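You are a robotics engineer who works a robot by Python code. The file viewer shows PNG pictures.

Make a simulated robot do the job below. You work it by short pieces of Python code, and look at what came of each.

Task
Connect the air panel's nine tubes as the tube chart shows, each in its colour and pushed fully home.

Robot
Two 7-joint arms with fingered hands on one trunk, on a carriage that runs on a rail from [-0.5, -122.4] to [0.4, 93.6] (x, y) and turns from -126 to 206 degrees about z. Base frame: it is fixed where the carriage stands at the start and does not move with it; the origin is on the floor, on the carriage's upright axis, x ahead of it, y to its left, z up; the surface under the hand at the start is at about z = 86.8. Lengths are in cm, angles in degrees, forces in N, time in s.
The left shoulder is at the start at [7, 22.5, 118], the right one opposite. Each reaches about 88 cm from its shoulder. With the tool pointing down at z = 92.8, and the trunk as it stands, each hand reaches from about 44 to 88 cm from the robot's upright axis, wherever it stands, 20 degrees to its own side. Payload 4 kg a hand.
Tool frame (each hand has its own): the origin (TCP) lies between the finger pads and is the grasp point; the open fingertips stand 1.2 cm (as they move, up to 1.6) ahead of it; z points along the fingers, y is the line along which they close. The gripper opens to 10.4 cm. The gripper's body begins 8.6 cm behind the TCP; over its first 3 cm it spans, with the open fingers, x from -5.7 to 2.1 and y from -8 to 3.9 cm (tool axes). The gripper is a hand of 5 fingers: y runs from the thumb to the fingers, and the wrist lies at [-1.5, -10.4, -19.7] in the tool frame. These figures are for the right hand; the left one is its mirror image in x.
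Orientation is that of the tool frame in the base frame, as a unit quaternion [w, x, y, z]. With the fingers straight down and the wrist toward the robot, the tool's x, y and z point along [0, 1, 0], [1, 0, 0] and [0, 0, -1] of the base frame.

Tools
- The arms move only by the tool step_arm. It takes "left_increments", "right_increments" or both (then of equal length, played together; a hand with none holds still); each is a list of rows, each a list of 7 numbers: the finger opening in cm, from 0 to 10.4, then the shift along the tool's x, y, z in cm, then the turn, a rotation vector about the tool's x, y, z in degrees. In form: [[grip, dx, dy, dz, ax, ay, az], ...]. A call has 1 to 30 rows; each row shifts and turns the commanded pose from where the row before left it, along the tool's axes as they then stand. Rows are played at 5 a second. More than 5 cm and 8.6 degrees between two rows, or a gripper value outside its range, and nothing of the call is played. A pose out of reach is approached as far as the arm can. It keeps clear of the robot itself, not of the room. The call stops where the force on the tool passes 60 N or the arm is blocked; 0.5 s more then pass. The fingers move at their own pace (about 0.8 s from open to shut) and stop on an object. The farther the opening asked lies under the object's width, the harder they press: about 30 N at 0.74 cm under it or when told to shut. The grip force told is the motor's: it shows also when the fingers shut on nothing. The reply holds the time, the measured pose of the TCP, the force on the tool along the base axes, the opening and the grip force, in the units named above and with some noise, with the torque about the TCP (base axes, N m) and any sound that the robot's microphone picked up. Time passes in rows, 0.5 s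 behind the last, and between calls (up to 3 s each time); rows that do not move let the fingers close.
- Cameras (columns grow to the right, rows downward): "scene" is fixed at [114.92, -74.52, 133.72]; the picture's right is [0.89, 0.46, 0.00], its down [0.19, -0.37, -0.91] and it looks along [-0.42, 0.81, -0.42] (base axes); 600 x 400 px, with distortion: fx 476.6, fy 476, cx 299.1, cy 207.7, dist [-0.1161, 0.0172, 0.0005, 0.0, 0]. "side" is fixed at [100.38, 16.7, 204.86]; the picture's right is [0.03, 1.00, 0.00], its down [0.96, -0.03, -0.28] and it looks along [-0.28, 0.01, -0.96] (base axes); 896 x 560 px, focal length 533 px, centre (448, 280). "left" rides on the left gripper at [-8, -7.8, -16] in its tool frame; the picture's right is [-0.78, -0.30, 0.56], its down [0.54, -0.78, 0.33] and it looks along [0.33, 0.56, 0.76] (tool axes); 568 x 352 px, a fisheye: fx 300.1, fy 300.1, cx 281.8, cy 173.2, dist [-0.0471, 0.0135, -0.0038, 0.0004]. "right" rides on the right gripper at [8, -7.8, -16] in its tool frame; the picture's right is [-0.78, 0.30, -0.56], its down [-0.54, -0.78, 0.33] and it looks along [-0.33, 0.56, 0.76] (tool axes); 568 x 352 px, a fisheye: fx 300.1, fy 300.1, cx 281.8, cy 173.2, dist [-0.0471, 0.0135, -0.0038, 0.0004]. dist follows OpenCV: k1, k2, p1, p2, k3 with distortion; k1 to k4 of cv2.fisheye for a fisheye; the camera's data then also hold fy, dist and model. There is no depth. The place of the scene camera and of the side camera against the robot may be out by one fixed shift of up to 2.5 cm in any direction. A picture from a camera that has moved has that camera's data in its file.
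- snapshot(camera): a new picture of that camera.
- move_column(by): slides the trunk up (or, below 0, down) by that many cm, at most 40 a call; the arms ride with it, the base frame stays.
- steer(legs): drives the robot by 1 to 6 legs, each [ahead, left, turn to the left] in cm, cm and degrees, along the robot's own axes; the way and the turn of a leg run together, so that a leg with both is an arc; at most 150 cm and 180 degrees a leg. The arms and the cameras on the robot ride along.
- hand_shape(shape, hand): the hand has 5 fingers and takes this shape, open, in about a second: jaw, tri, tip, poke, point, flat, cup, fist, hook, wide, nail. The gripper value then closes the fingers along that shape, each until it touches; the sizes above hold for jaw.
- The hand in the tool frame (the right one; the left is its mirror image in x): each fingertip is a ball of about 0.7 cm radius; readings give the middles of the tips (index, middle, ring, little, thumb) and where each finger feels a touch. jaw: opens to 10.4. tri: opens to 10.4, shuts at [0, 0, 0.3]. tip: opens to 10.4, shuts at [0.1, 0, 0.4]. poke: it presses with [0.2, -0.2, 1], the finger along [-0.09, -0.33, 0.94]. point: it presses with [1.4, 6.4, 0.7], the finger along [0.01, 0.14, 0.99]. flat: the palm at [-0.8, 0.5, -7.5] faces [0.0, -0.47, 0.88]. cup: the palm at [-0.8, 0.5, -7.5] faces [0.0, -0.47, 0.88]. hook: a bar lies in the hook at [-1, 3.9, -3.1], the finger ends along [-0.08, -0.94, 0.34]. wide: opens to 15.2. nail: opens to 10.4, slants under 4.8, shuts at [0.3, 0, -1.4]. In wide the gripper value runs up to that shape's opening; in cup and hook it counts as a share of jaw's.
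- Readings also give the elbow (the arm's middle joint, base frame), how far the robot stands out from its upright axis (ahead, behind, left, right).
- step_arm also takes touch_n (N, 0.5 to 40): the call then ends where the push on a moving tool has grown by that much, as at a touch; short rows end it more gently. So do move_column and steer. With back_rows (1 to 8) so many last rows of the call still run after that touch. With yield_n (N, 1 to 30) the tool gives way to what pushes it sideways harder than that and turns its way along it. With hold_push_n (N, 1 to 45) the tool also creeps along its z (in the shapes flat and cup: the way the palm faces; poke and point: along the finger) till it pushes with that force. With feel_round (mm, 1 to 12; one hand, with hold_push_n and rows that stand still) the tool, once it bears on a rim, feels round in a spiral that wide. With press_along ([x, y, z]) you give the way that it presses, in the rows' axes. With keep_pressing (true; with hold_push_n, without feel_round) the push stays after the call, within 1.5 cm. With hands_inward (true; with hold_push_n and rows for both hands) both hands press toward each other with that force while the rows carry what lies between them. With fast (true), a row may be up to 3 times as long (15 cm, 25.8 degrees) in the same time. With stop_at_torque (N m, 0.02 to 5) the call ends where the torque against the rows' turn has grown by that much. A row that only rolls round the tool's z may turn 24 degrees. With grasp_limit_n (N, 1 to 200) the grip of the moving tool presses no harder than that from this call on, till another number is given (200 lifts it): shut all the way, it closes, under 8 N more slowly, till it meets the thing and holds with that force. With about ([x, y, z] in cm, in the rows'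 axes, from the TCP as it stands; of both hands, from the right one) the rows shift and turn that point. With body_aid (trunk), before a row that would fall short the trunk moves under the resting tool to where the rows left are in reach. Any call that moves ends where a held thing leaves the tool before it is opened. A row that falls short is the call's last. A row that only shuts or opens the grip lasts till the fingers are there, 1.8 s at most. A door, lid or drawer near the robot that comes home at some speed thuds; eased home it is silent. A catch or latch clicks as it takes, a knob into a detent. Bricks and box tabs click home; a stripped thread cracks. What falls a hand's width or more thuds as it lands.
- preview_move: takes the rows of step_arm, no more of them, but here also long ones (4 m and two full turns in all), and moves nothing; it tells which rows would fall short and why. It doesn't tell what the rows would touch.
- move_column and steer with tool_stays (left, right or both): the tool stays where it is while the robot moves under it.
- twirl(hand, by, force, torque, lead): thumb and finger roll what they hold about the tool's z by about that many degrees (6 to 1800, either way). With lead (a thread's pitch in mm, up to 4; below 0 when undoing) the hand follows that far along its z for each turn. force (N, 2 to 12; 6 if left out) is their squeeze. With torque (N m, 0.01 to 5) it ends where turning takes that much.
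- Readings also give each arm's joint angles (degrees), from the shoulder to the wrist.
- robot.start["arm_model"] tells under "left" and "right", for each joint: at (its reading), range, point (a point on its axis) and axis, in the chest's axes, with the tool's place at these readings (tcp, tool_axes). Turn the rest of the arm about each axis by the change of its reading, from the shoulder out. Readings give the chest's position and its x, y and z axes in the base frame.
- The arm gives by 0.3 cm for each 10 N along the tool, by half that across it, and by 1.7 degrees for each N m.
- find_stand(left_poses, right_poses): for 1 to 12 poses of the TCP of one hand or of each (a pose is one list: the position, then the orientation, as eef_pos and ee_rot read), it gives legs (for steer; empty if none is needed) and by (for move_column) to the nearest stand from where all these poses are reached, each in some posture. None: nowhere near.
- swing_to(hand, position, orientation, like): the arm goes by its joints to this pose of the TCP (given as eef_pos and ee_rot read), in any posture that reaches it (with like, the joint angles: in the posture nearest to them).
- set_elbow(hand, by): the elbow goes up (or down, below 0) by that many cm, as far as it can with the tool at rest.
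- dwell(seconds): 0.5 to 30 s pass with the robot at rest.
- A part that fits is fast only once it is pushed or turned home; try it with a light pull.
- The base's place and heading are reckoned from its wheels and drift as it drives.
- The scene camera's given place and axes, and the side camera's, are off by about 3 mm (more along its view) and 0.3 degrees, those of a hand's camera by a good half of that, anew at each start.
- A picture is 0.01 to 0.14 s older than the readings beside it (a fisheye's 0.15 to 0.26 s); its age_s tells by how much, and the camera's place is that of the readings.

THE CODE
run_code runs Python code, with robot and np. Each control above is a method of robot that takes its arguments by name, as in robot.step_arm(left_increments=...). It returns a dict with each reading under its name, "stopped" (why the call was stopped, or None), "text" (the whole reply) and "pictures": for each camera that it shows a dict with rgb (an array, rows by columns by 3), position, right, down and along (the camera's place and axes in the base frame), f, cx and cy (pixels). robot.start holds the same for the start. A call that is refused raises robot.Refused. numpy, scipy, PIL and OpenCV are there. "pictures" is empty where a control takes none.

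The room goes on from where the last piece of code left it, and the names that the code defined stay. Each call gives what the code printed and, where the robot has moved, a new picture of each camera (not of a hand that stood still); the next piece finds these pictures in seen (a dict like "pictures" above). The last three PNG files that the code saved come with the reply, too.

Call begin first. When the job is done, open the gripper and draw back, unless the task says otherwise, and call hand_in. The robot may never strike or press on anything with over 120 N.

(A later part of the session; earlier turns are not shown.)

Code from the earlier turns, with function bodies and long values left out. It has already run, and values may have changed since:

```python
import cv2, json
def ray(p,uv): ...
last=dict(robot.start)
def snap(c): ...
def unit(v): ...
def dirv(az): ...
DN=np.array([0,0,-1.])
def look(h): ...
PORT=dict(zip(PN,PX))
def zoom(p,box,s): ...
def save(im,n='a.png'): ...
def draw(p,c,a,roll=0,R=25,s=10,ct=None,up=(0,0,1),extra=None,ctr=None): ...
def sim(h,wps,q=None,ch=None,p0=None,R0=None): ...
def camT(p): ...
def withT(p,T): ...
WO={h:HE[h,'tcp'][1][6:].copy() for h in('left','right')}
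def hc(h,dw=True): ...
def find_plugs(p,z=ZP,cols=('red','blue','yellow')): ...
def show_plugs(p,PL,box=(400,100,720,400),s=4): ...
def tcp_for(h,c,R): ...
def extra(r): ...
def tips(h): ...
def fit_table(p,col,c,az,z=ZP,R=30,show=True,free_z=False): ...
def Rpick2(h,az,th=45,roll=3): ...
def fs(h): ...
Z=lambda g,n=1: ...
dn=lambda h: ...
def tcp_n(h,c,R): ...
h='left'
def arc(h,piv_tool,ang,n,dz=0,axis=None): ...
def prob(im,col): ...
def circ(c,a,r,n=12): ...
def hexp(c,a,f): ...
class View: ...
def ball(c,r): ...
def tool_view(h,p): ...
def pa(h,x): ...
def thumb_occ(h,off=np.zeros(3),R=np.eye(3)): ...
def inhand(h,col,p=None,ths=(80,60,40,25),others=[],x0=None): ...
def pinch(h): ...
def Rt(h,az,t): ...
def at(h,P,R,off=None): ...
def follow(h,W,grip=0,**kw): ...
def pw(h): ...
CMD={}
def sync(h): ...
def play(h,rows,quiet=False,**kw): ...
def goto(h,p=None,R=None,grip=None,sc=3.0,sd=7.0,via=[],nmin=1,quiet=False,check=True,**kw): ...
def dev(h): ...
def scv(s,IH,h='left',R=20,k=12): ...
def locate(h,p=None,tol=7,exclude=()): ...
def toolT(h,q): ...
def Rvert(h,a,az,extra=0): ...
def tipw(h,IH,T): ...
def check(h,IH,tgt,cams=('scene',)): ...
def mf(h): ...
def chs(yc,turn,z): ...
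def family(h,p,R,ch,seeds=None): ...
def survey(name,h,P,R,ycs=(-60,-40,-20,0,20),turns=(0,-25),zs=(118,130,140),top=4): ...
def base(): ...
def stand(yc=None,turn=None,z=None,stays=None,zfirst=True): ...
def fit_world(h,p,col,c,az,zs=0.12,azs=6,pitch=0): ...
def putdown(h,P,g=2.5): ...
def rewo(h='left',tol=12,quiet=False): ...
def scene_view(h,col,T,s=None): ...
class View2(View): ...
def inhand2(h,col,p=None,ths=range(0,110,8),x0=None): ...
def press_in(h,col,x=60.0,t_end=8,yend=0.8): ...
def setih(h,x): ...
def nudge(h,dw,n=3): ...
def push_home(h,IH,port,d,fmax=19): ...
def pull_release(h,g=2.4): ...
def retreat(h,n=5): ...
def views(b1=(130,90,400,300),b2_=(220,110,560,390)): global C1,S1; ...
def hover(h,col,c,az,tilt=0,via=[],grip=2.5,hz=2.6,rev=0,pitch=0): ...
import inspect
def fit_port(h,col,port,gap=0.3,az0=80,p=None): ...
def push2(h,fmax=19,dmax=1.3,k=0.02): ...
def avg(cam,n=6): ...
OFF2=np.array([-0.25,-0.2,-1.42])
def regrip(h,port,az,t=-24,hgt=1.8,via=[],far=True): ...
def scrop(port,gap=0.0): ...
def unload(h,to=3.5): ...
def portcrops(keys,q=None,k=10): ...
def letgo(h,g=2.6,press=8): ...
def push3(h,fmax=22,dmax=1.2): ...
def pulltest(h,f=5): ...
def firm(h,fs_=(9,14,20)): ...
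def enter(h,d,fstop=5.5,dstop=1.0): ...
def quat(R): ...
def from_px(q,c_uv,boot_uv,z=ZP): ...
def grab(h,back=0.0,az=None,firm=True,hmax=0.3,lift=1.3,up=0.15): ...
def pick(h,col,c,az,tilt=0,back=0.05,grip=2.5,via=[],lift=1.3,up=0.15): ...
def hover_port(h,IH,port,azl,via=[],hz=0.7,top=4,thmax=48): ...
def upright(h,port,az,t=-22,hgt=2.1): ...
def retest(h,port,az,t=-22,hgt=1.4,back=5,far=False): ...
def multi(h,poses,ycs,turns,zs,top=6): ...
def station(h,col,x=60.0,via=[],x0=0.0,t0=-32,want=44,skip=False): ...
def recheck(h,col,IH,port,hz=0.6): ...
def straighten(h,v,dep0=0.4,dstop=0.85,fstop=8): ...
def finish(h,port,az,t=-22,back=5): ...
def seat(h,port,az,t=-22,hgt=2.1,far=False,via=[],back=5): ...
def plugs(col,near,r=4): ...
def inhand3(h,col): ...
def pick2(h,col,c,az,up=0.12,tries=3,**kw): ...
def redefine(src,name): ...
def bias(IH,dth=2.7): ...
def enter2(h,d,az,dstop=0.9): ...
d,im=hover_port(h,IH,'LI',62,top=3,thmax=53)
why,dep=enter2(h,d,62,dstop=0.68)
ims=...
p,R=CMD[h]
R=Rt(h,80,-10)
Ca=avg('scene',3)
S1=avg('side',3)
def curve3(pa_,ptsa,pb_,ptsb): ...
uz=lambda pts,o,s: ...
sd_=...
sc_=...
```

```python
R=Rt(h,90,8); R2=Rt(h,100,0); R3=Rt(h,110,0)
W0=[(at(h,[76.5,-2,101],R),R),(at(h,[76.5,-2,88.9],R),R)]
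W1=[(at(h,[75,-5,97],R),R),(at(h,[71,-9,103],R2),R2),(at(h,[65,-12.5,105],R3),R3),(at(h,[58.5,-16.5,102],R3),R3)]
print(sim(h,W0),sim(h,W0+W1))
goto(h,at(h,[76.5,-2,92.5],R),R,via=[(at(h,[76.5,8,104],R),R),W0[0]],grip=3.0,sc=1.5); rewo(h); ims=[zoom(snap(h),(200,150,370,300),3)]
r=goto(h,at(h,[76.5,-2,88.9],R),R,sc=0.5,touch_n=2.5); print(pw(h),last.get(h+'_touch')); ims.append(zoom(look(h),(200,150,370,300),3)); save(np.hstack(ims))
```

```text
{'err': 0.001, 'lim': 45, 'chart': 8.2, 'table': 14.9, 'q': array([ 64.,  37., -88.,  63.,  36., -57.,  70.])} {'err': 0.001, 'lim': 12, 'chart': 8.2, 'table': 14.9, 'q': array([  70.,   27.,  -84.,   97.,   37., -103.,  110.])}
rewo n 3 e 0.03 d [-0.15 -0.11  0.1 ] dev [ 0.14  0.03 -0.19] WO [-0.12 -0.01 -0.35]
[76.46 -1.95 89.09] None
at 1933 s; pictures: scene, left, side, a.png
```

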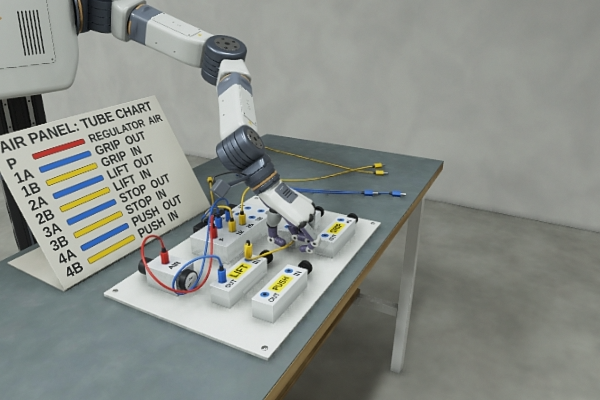

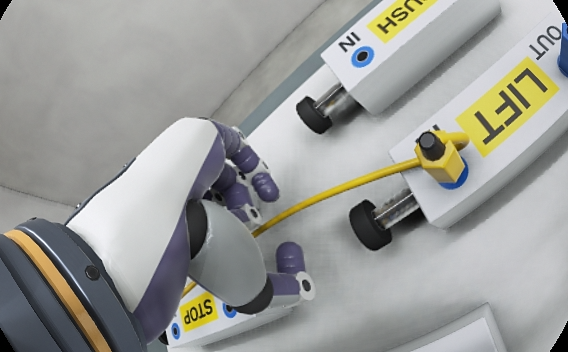

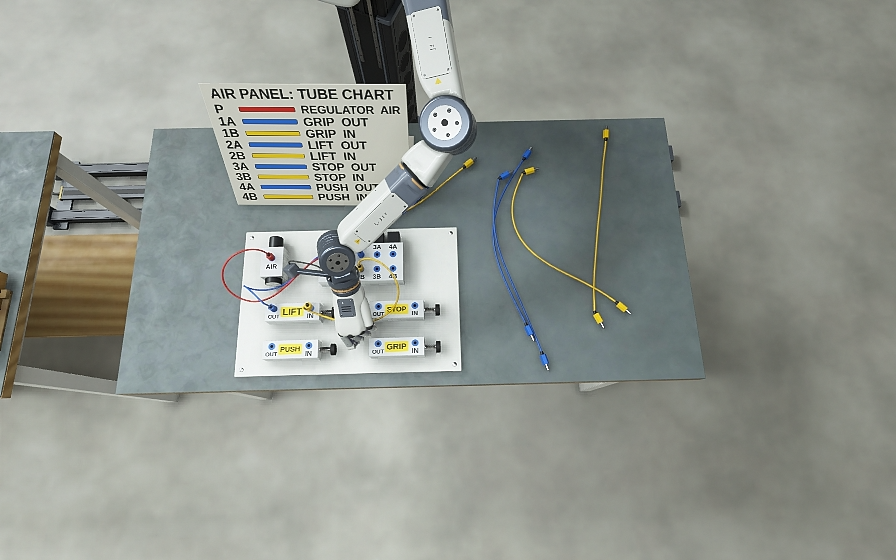

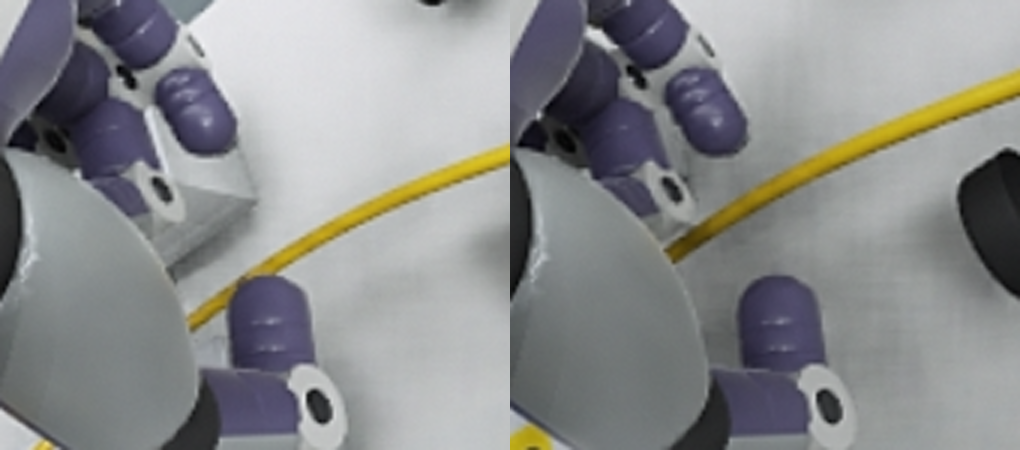

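```python
goto(h,CMD[h][0]+[0,0,-0.4],sc=0.3,touch_n=2.5); play(h,Z(0,6),grasp_limit_n=4,quiet=True); print(last[h+'_grip_width'],last.get(h+'_touch')); ims=[zoom(look(h),(200,100,500,300),2.4)]
r=goto(h,*W1[0],via=[(CMD[h][0]+[0,0,3],R)],sc=0.7,touch_n=2); print(mf(h)); ims.append(zoom(look(h),(200,100,500,300),2.4)); save(np.hstack(ims))
Ca=avg('scene',3); save(zoom(Ca,(200,170,330,290),5),'b.png')
```

```text
0.01 None
[-0.27  0.13  0.1 ]
at 1942 s; pictures: scene, left, side, a.png, b.png
```

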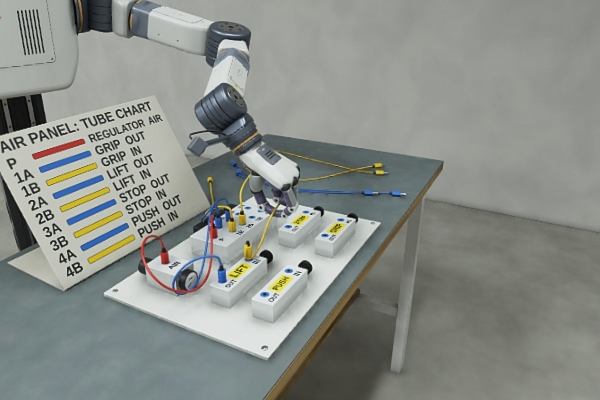

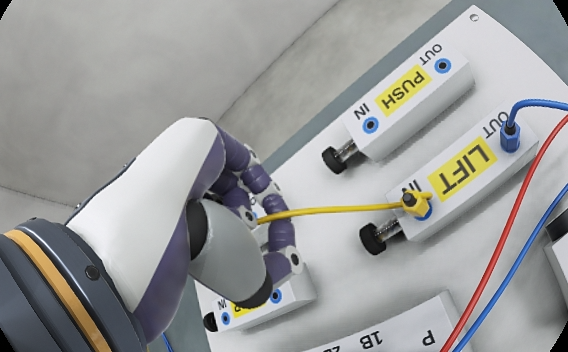

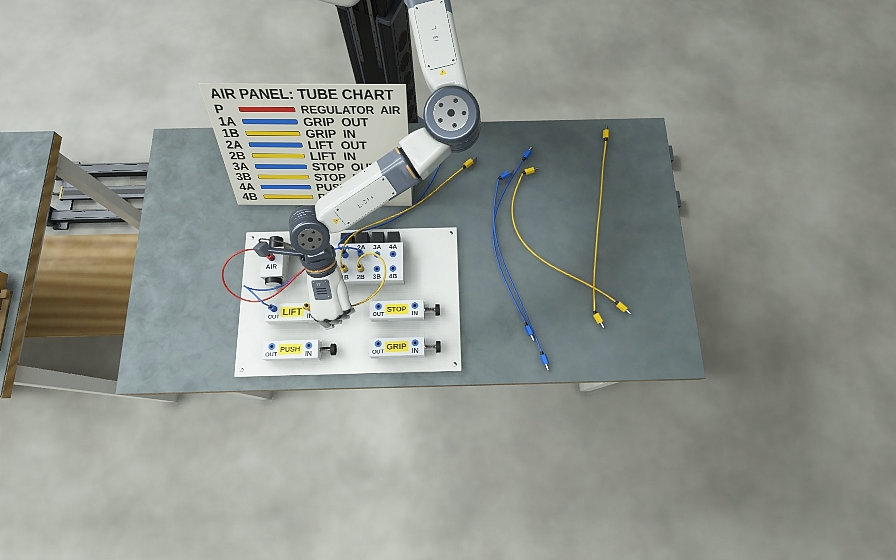

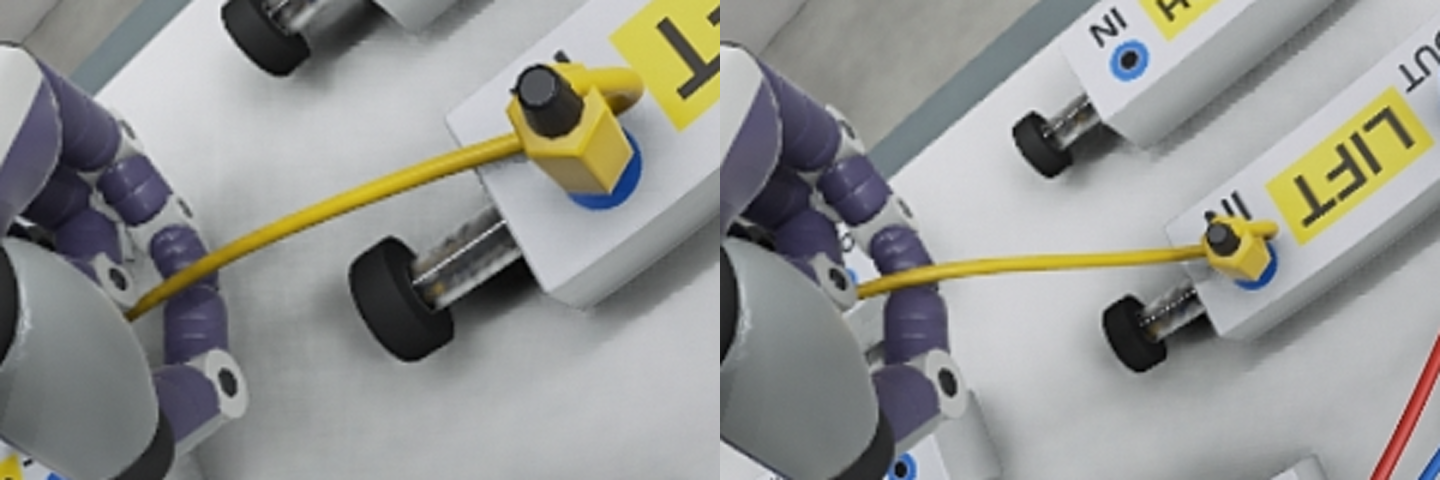

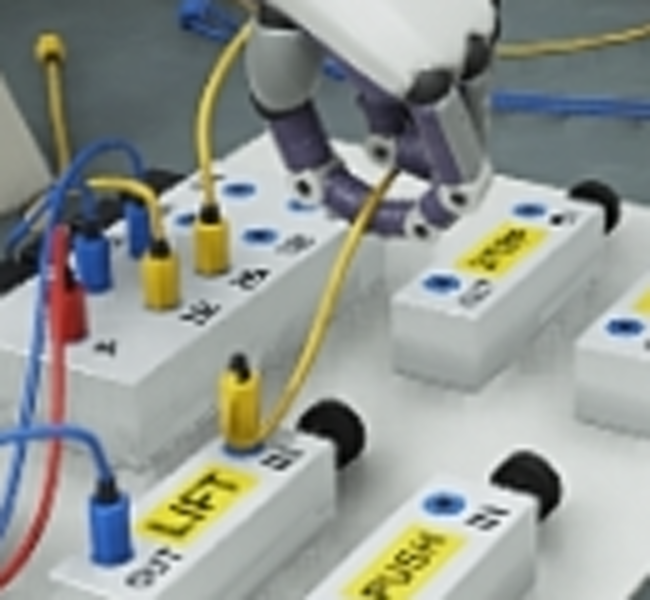

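```python
R2=Rt(h,90,0); ims=[]
for P_ in([77,-11,99],[76,-18,100],[72,-22,103]):
    r=goto(h,at(h,P_,R2),R2,sc=0.8,touch_n=1.8); print(pw(h),mf(h)); Ca=avg('scene',2); ims.append(zoom(Ca,(190,170,300,290),4))
    if r['stopped']: break
save(np.hstack(ims))
```

```text
[ 76.69 -11.    99.31] [0.1  0.51 0.04]
[ 75.83 -18.18 100.09] [-0.1   0.52 -0.18]
  >> ["stopped in row 9 (left hand): the force on the tool changed by as much as was asked; the commanded pose now lies on the row's line, as far along as the tool got"]
[ 72.63 -21.47 102.55] [ 0.22  1.16 -1.07]
at 1954 s; pictures: scene, left, side, a.png
```

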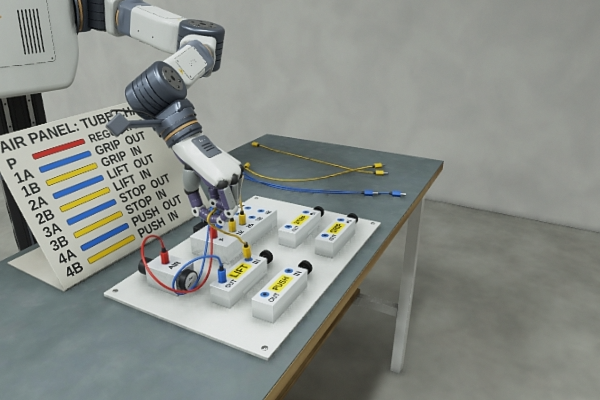

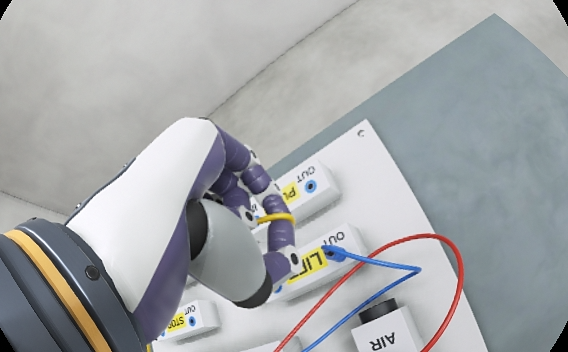

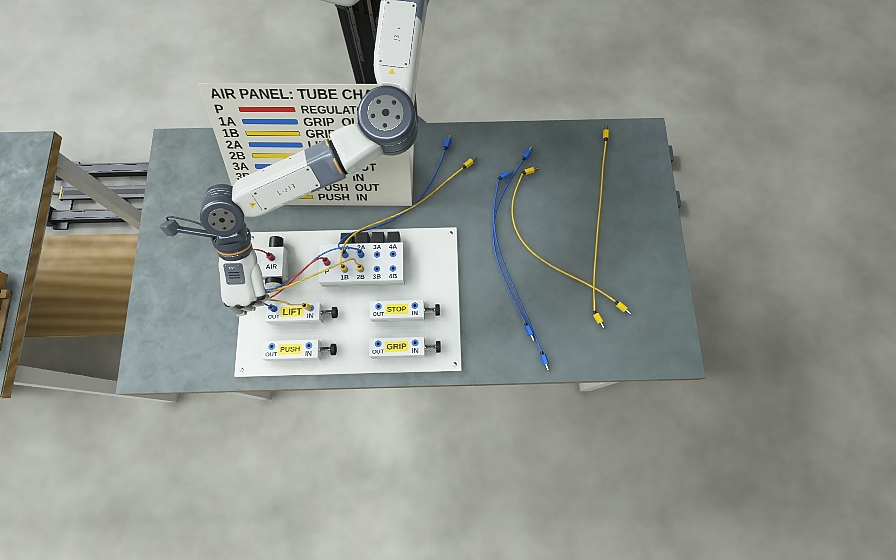

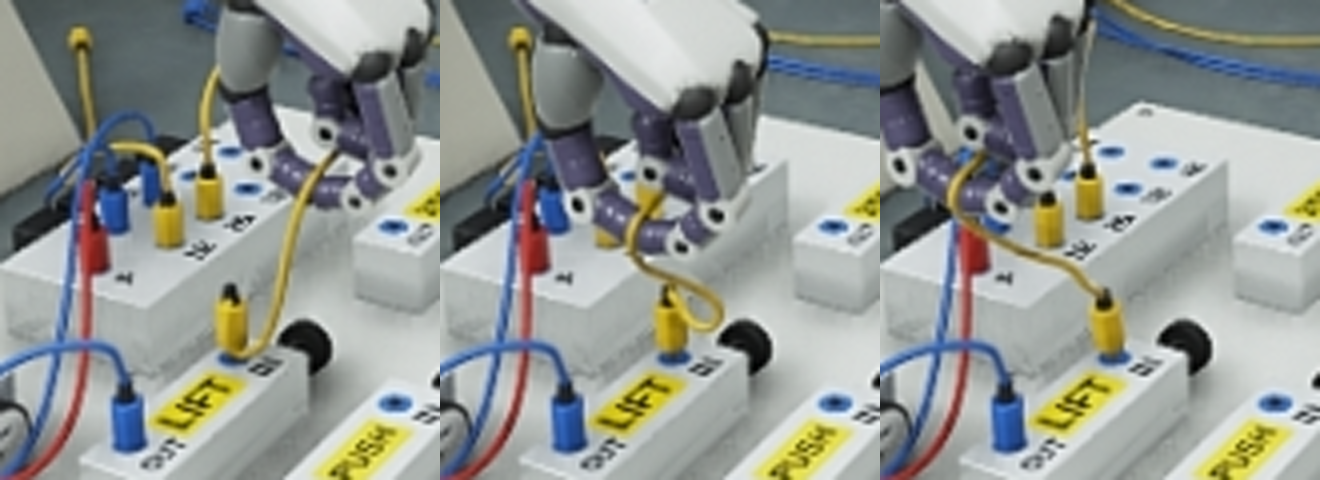

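```python
R3=Rt(h,105,0); ims=[]
for P_,R_ in(([68,-18,101],R2),([62,-15.5,100.5],R3)):
    r=goto(h,at(h,P_,R_),R_,sc=0.8); print(pw(h),mf(h)); Ca=avg('scene',2); ims.append(zoom(Ca,(160,170,300,290),3.5))
play(h,Z(4.5,4),quiet=True); goto(h,CMD[h][0]+[0,0,8],sc=1,touch_n=2); Ca=avg('scene',2); ims.append(zoom(Ca,(160,170,300,290),3.5))
save(np.hstack(ims))
```

```text
[ 67.73 -17.87 100.94] [ 0.   -0.13  0.21]
[ 61.8  -15.49 100.31] [ 0.55 -0.22  0.  ]
at 1964 s; pictures: scene, left, side, a.png
```

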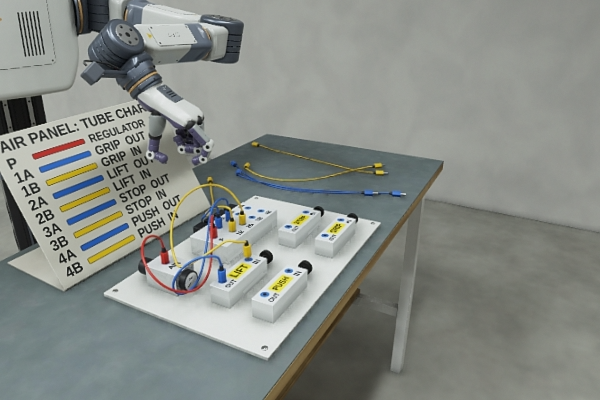

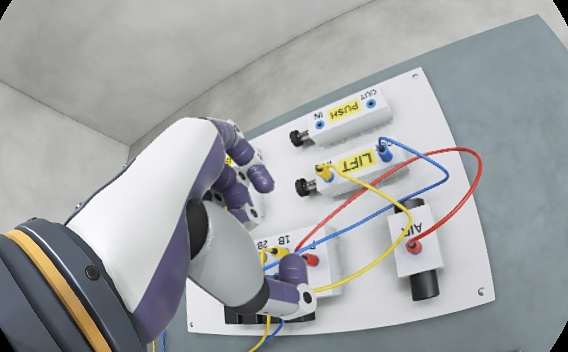

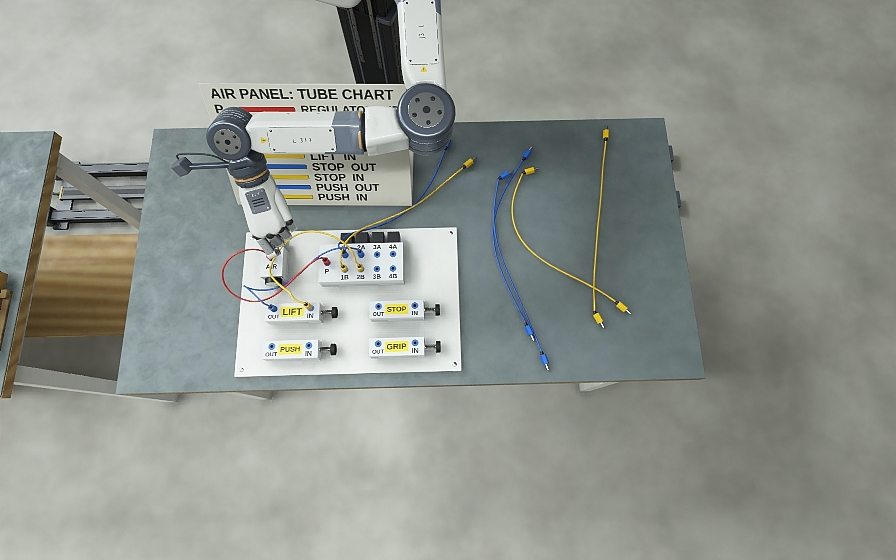

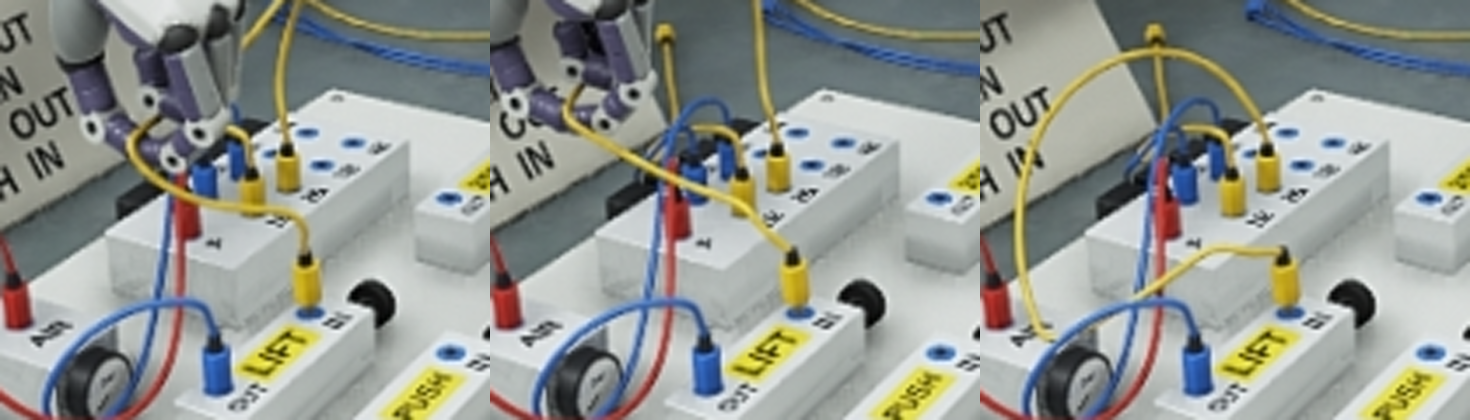

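```python
tg=PORT['LI']; R=Rt(h,62,-24); p=at(h,tg+[0,0,2.3],R,OFF2); Rm=Rt(h,80,-15)
goto(h,p-R[:,2]*5,R,via=[(at(h,[70,-8,108],Rm),Rm),(p-R[:,2]*5+dirv(62)*3+[0,0,5],R)],grip=2.8,sc=2); rewo(h)
p=at(h,tg+[0,0,2.3],R,OFF2); r=goto(h,p-R[:,2]*1.2,R,sc=0.6,touch_n=2); q=rewo(h)
save(np.hstack([draw(q,tg+[0,0,1.975],DN,R=36,s=6,extra=[tg])[:432],cv2.resize(draw(avg('scene',3),tg+[0,0,1.975],DN,R=16,s=15,extra=[tg]),(432,432))]))
```

```text
rewo: only 1
rewo: only 1
at 1971 s; pictures: scene, left, side, a.png
```

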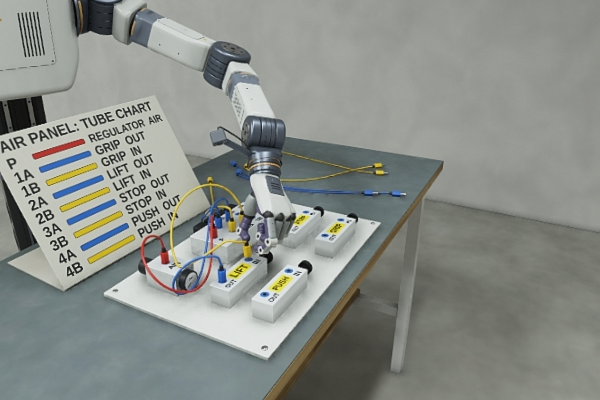

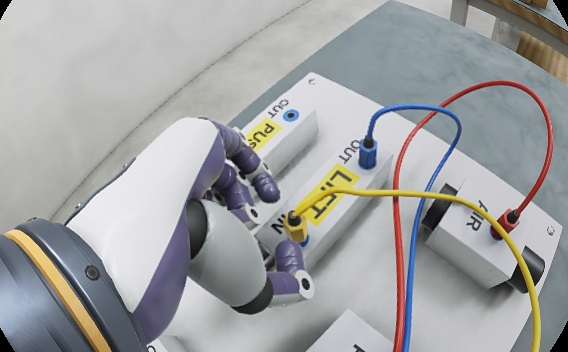

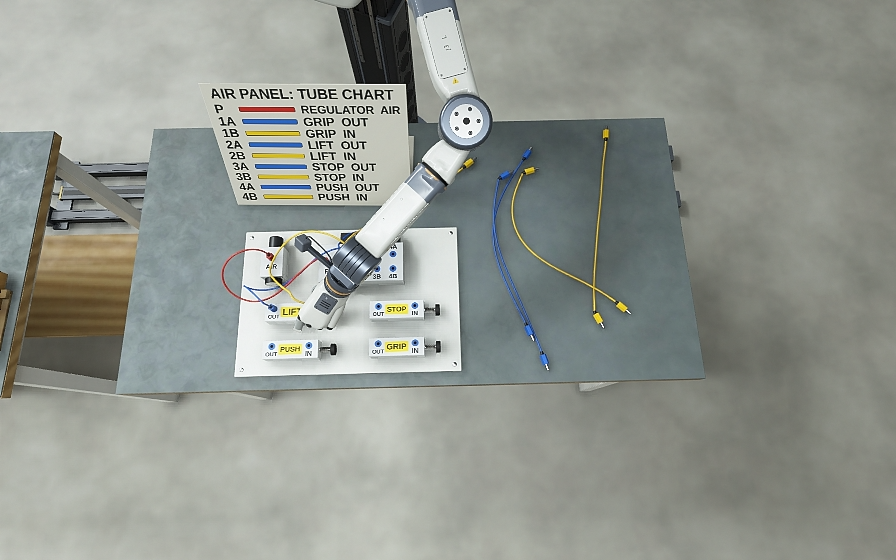

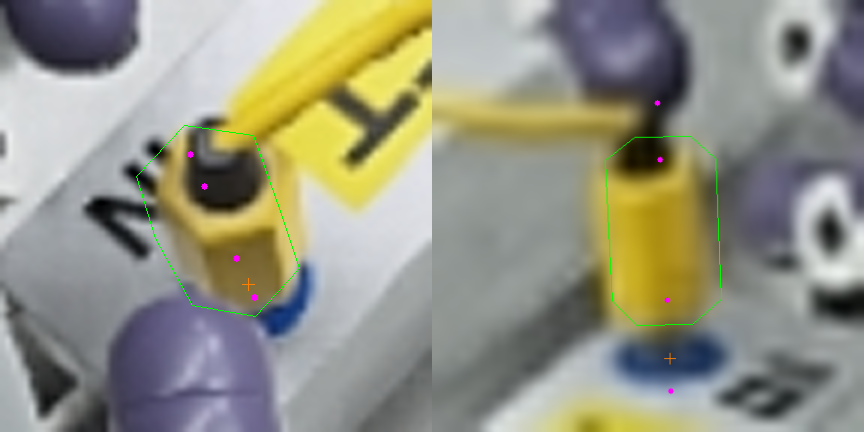

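```python
WO[h]=WO[h]+np.r_[dirv(62)[:2]*0.1,0]
fast=seat(h,'LI',62,t=-24,hgt=2.05)
if fast:
    goto(h,CMD[h][0]+[2,3,6],sc=1.2,touch_n=3); R=Rt(h,70,-10); goto(h,at(h,[70,22,104],R),R,via=[(at(h,[73,4,105],R),R)],sc=2.5); rewo(h)
    S1=avg('side',3); save(zoom(S1,(210,110,660,390),3),'b.png')
```

```text
rewo: only 1
 shut [-1.35  2.17  0.12] 0.76 [[-0.36, 0.56, -1.23], None, None, None, [-0.18, -0.78, -1.18]]
 firm ['9N w0.69 F[-1.2  1.1  0.6]', '14N w0.67 F[ 0.4 -0.3  0.9]', '20N w0.65 F[0.5 1.1 0.1]'] [[-0.03, 0.48, -0.91], None, None, None, [-0.18, -0.81, -0.86]]
  >> ['heard: snap']
 push 0.05:4/1 0.02:6/2 0.23:8/1 0.36:9/1 0.38:11/1 0.90:9/2* 0.91:13/2 0.93:15/2 0.99:18/2 1.12:20/1 1.26:23/2 force w 0.9
rewo: only 1
 shut [ 0.19 -0.86  0.33] 0.74 [[0.02, 0.54, -0.96], None, None, None, [-0.27, -0.82, -1.44]]
 firm ['9N w0.62 F[2.4 0.4 0.3]', '14N w0.44 F[ 0.4 -2.3  1.8]', '20N w0.51 F[-0.2 -1.4  2.2]'] [[0.06, 0.47, -0.73], None, None, None, [0.01, -0.96, -0.98]]
 pull 0.00:0.7 0.01:-2.4 0.02:-4.2 0.17:-7.8 w 0.43
LI FAST
 retreat [0.2, 0.2, -0.9] None
rewo n 8 e 0.06 d [ 0.13  0.05 -0.15] dev [ 0.27 -0.17 -0.01] WO [ 0.07  0.13 -0.5 ]
at 2039 s; pictures: scene, left, side, a.png, b.png
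```

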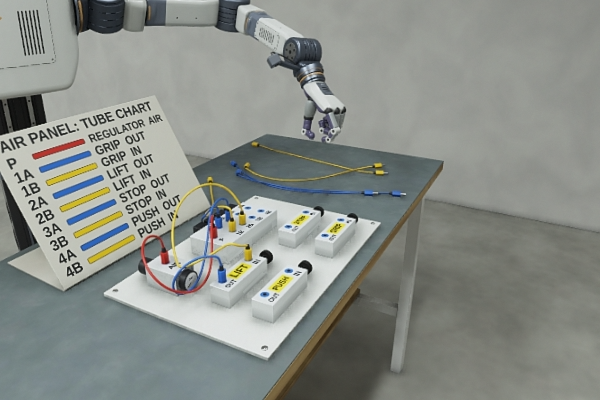

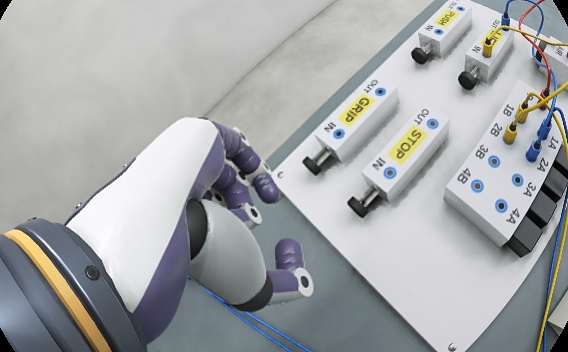

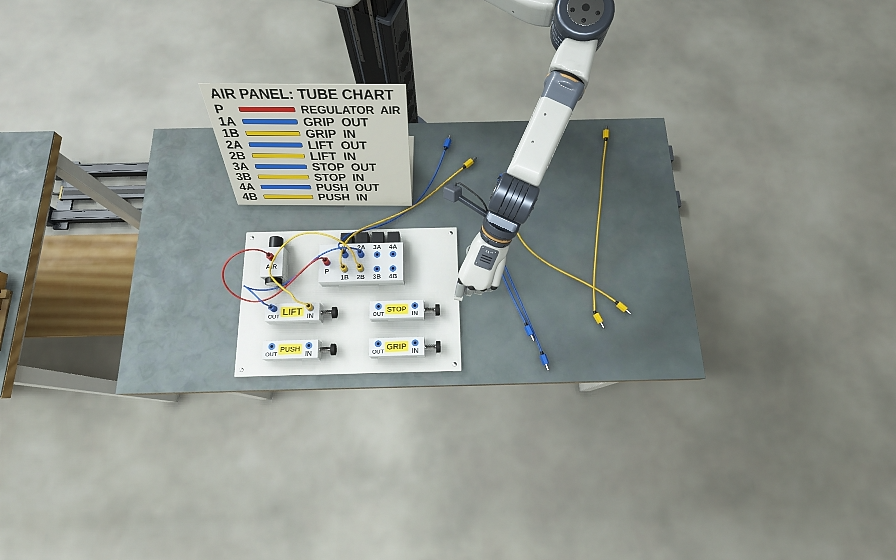

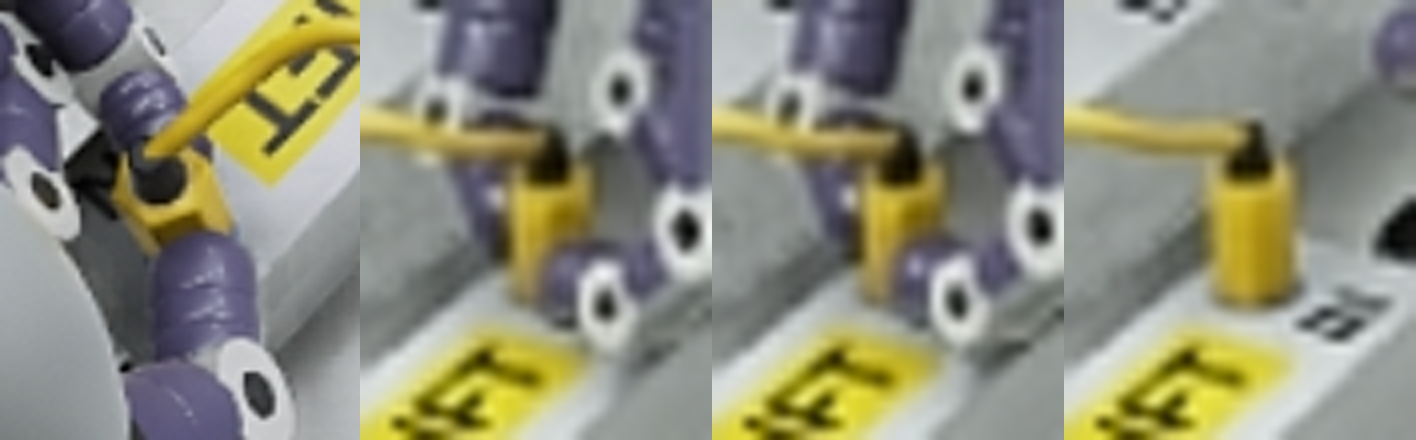

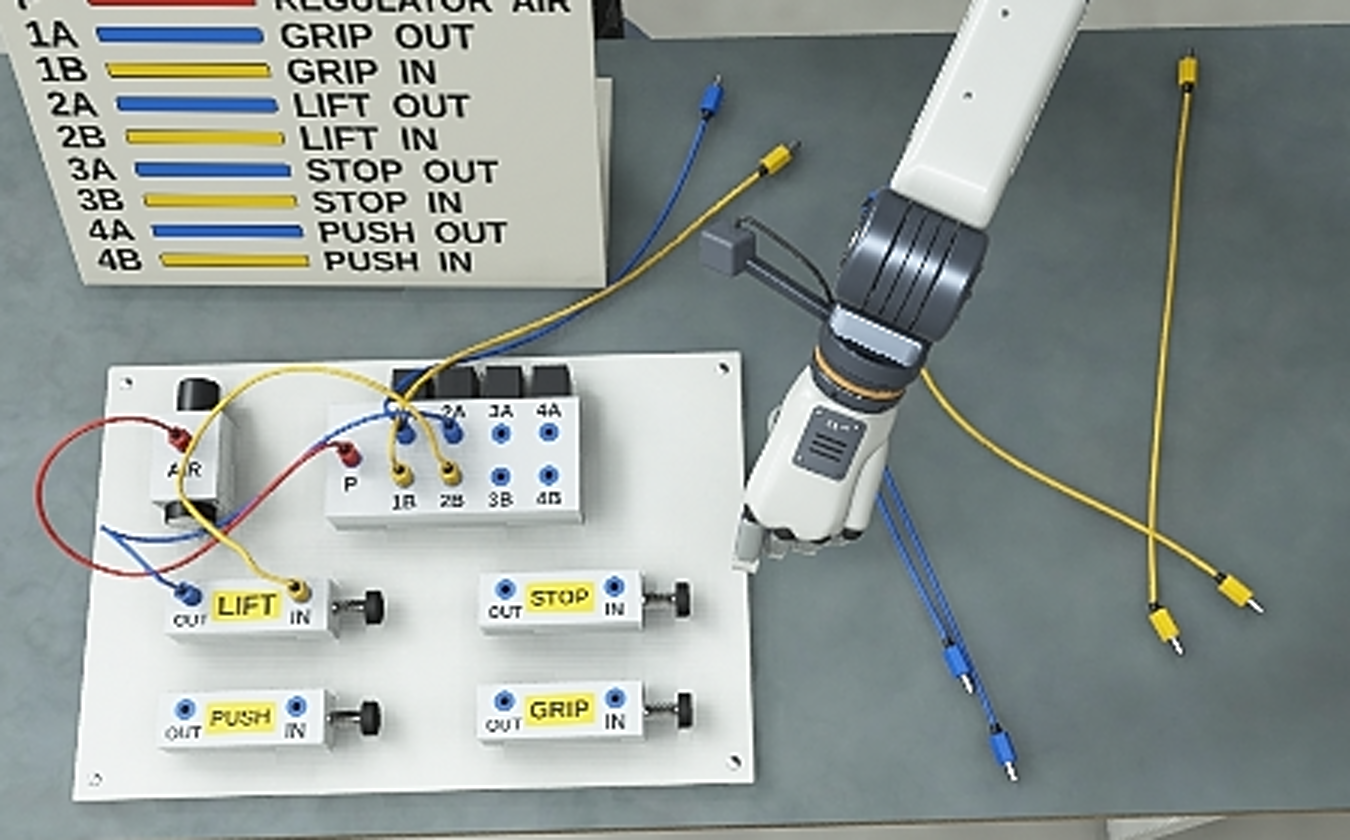

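```python
pl=plugs('blue',[82,38],6)
R=Rt(h,35,0); goto(h,at(h,[72,32,100],R),R)
stand(20,-25,120,stays='left'); rewo(h); stand(36,-45,110,stays='left'); print(last['left_joint angles'],last['left_elbow']); rewo(h)
c=[p_['c'] for p_ in pl if p_['c'][0]>82][0]
for tl in(0,3,6,9):
    R=Rt(h,12,tl); print(tl,sim(h,[(at(h,np.r_[c[:2],92],R),R),(at(h,c,R),R)]))
```

```text
{'col': 'blue', 'c': array([78.32, 36.86, 86.25]), 'az': 20, 'q': np.float64(1.3), 'A': 83}
{'col': 'blue', 'c': array([85.02, 39.67, 86.25]), 'az': 14, 'q': np.float64(1.3), 'A': 69}
stand [ -0.    20.18 -25.2 ] [  0.1   20.11 119.9 ] clear (25.9, 23.4) (28.7, 36.8) elbow [41.25, 59.67, 116.12]
rewo n 6 e 0.06 d [-0.06 -0.05  0.03] dev [-0.01  0.    0.01] WO [ 0.01  0.08 -0.47]
stand [  0.28  36.14 -44.9 ] [  0.18  35.88 110.34] clear (32.0, 16.9) (36.5, 36.0) elbow [49.06, 66.12, 109.46]
[74.3, 82.2, -57.9, 95.0, 88.2, -69.7, 1.8] [49.06, 66.12, 109.46]
rewo n 5 e 0.05 d [-0.03 -0.06  0.06] dev [0.02 0.15 0.04] WO [-0.03  0.02 -0.4 ]
0 {'err': 0.001, 'lim': 34, 'chart': 32.0, 'table': 12.1, 'q': array([ 69.,  63., -57.,  36., 107., -74., -68.])}
3 {'err': 0.0, 'lim': 39, 'chart': 32.0, 'table': 12.2, 'q': array([ 67.,  66., -58.,  42., 108., -70., -66.])}
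6 {'err': 0.001, 'lim': 42, 'chart': 32.0, 'table': 12.2, 'q': array([ 65.,  68., -58.,  47., 108., -67., -65.])}
9 {'err': 0.001, 'lim': 46, 'chart': 32.0, 'table': 12.2, 'q': array([ 64.,  71., -59.,  52., 107., -63., -64.])}
at 2060 s; pictures: scene, right, left, side
```

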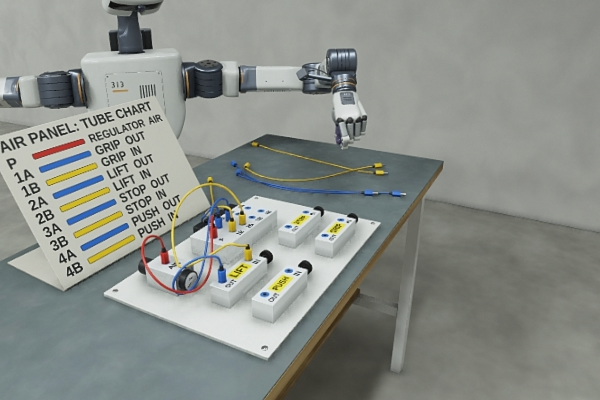

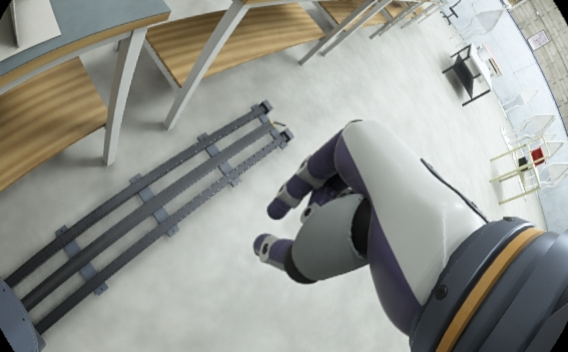

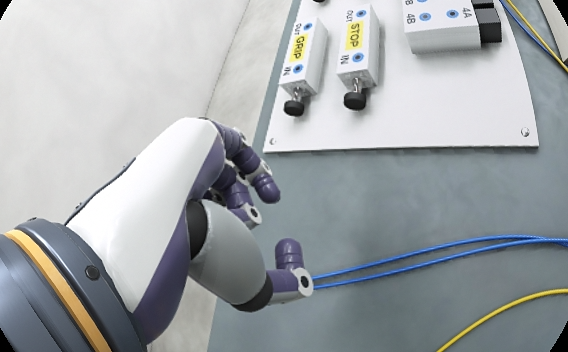

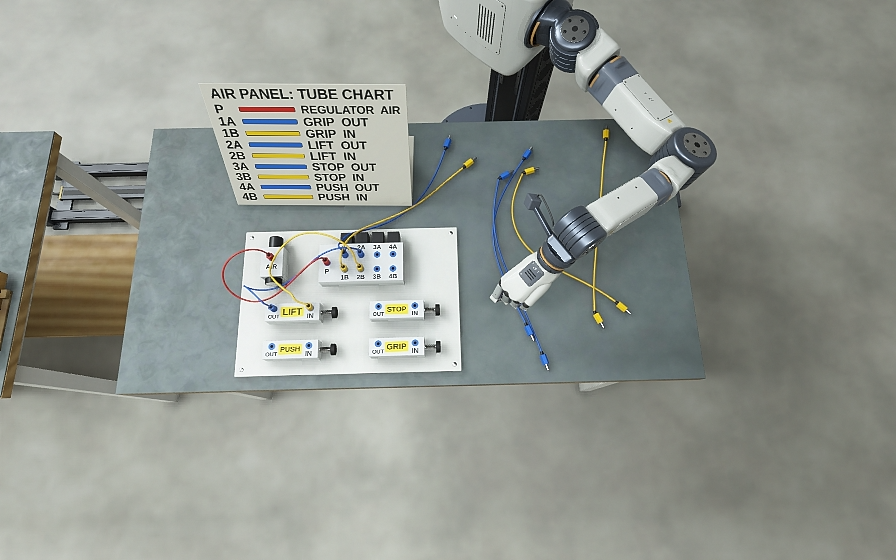

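```python
IH=pick2(h,'blue',c[:2],14,up=0.1)
R=Rt(h,35,0); goto(h,at(h,[74,28,94],R),R,via=[(CMD[h][0]+[-1,0,5],CMD[h][1])],sc=1.5,sd=4)
stand(16,-25,120,stays='left')
R=Rt(h,72,-12); goto(h,at(h,[65,19,95],R),R,sc=1.5,sd=4)
stand(4,-25,125,stays='left'); print(pw(h),last[h+'_grip_width'],last['left_joint angles']); rewo(h)
```

```text
{'err': 0.001, 'lim': 37, 'chart': 32.0, 'table': 12.2, 'q': array([ 68.,  65., -57.,  39., 107., -73., -65.])}
plug [85.06 39.63 86.25] 16.9 roll -17 shift [ 0.04 -0.03  0.05] [-0.02  0.04 -0.07]
pressed [85.18 39.61 86.29] [[-0.64, 1.48, -0.69], None, None, None, None]
shut up 0.0 1.07 [[-0.43, 0.85, -1.13], None, None, None, [-0.23, -0.97, -1.32]]
 w [0.85, 0.76, 0.67] [[-0.33, 0.58, -1.18], None, None, None, [-0.29, -0.89, -1.23]]
 inhand [ 0.13 -0.19  0.07 98.47 -0.12 18.  ]
 quality cz -1.19 n -0.19 w 0.67
stand [  0.09  16.05 -25.1 ] [  0.14  15.87 119.91] clear (22.5, 20.0) (29.2, 36.7) elbow [42.26, 53.96, 112.56]
stand [ -0.02   3.88 -25.  ] [  0.15   3.69 124.64] clear (16.1, 20.0) (30.5, 40.5) elbow [34.47, 49.35, 121.05]
[64.84 18.91 95.09] 0.59 [47.5, 82.1, -64.0, 105.9, 65.1, -39.3, 43.2]
rewo n 8 e 0.05 d [-0.04  0.07 -0.06] dev [0. 0. 0.] WO [-0.06  0.09 -0.47]
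at 2099 s; pictures: scene, right, left, side, a.png
```

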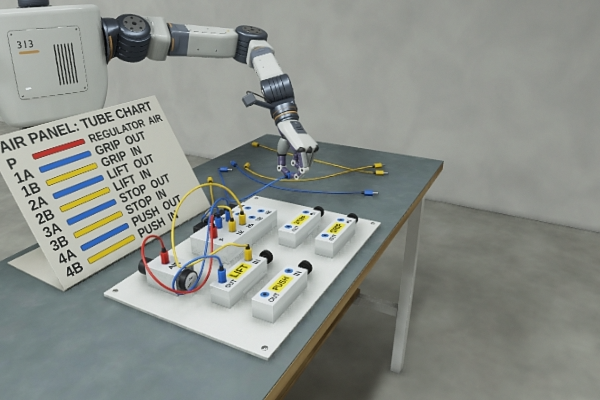

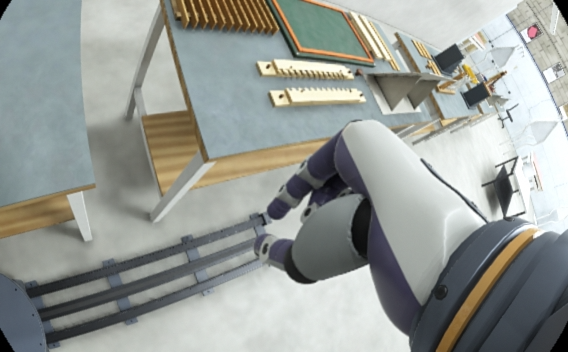

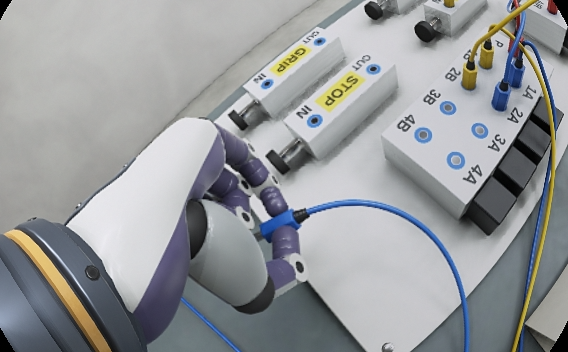

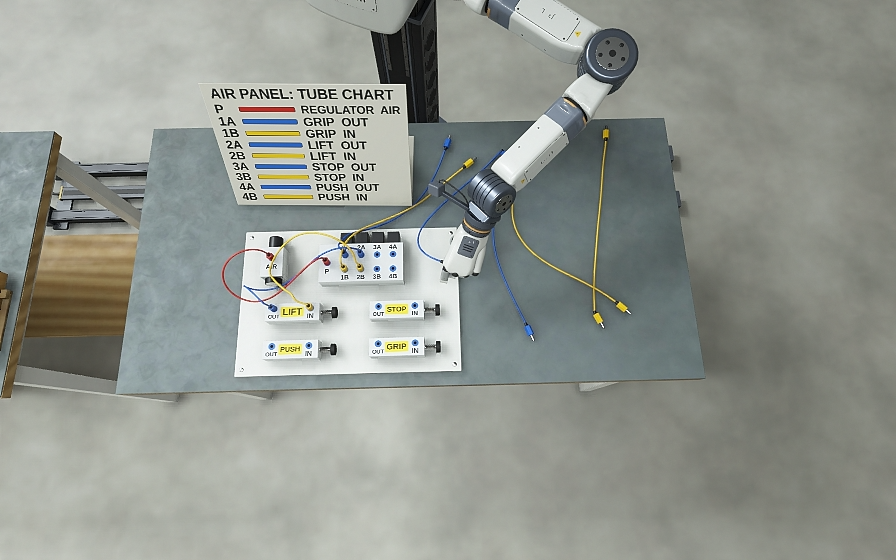

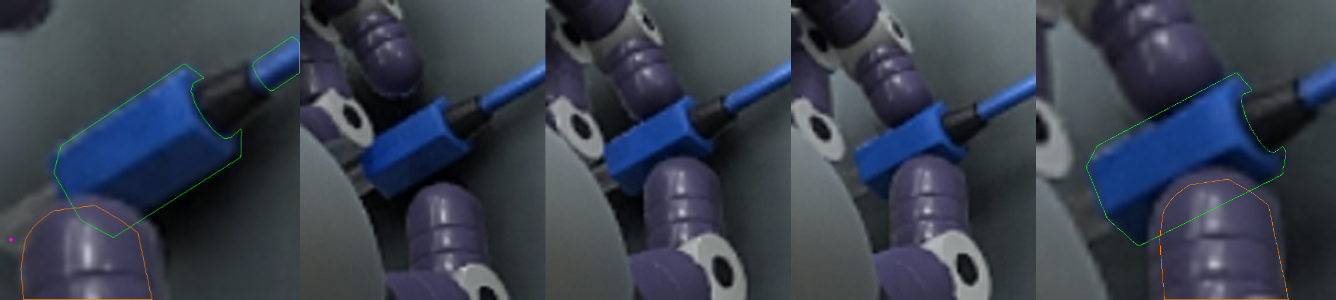

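```python
redefine(inspect.getsource(station).replace("[x,YF+3,93.5]","[x,YF+1.5,94.5]"),'station')
IH=station(h,'blue',via=[(at(h,[61,14,96],Rt(h,90,-28)),Rt(h,90,-28))],x0=IH['x'][0],want=42)
```

```text
rewo n 7 e 0.08 d [0.01 0.03 0.02] dev [0.02 0.04 0.01] WO [-0.05  0.12 -0.45]
  arc [59.68 10.16 89.51] [0.39, 2.8, 1.72] 0.7 [ 0.23 -0.28  0.18 64.64  0.84 15.6 ]
  t-15 [59.61 10.28 89.26] [0.75, 2.89, 0.59] 0.62 [ 0.4  -0.44  0.15 47.36  1.16 12.67]
  t-7 [59.79 10.04 89.44] [-0.44, 2.65, 3.03] 0.63 [ 0.6  -0.5   0.14 38.88  0.79  0.46]
 inhand [ 0.32  0.08  0.2   6.35 -1.23 -9.5 ] [ 0.14 -0.04  1.54] 0.56 [[-0.49, 0.54, -0.8], None, None, None, [-0.35, -0.99, -0.86]]
at 2116 s; pictures: scene, left, side, b.png
```

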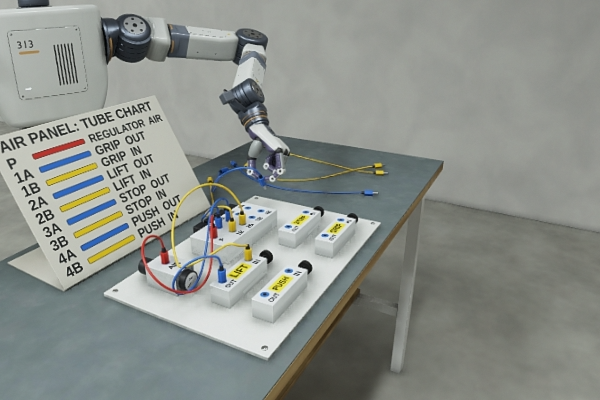

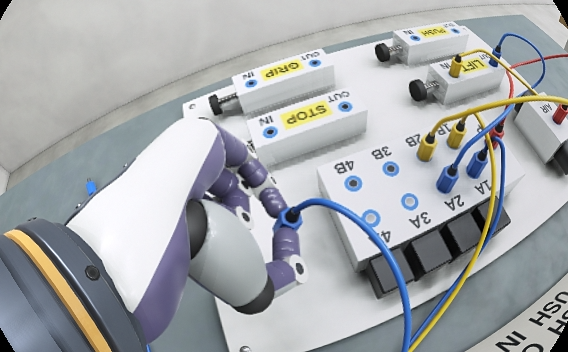

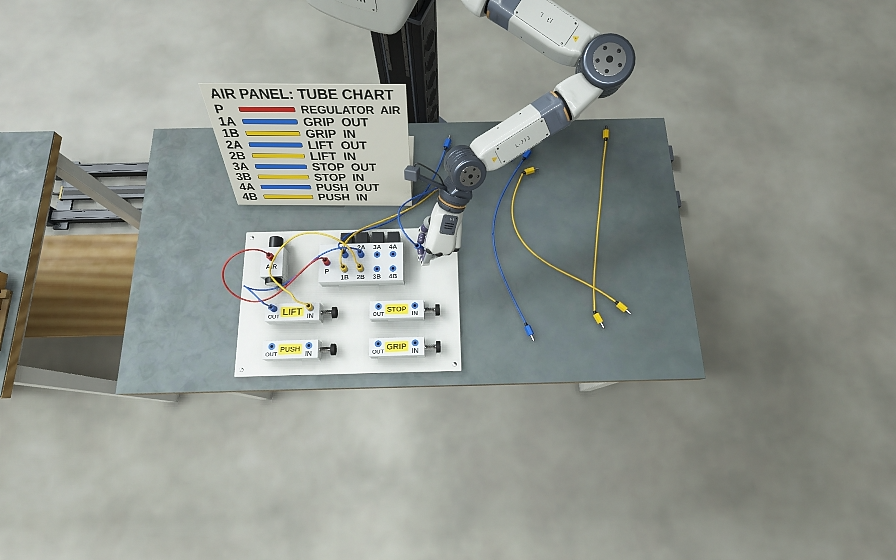

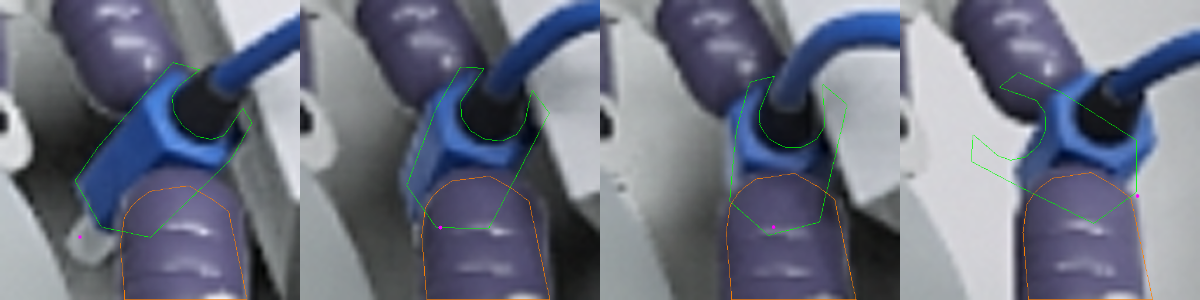

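```python
play(h,Z(0,2),grasp_limit_n=14,quiet=True)
R=Rt(h,80,-45); goto(h,at(h,[62,11,96],R),R,sc=1,sd=4); rewo(h)
IH=inhand3(h,'blue'); print(IH['x'],last[h+'_grip_width'],last.get(h+'_touch')); save(np.hstack([IH['img'],scv(avg('scene',4),IH,R=16,k=16)]))
```

```text
rewo n 5 e 0.24 d [0.08 0.01 0.11] dev [-0.1  -0.14 -0.06] WO [ 0.02  0.13 -0.34]
[ 0.64 -0.94  0.21 49.79  8.6  26.81] 0.58 [[-0.31, 0.39, -0.85], None, None, None, [-0.42, -0.89, -0.72]]
at 2119 s; pictures: scene, left, side, a.png
```

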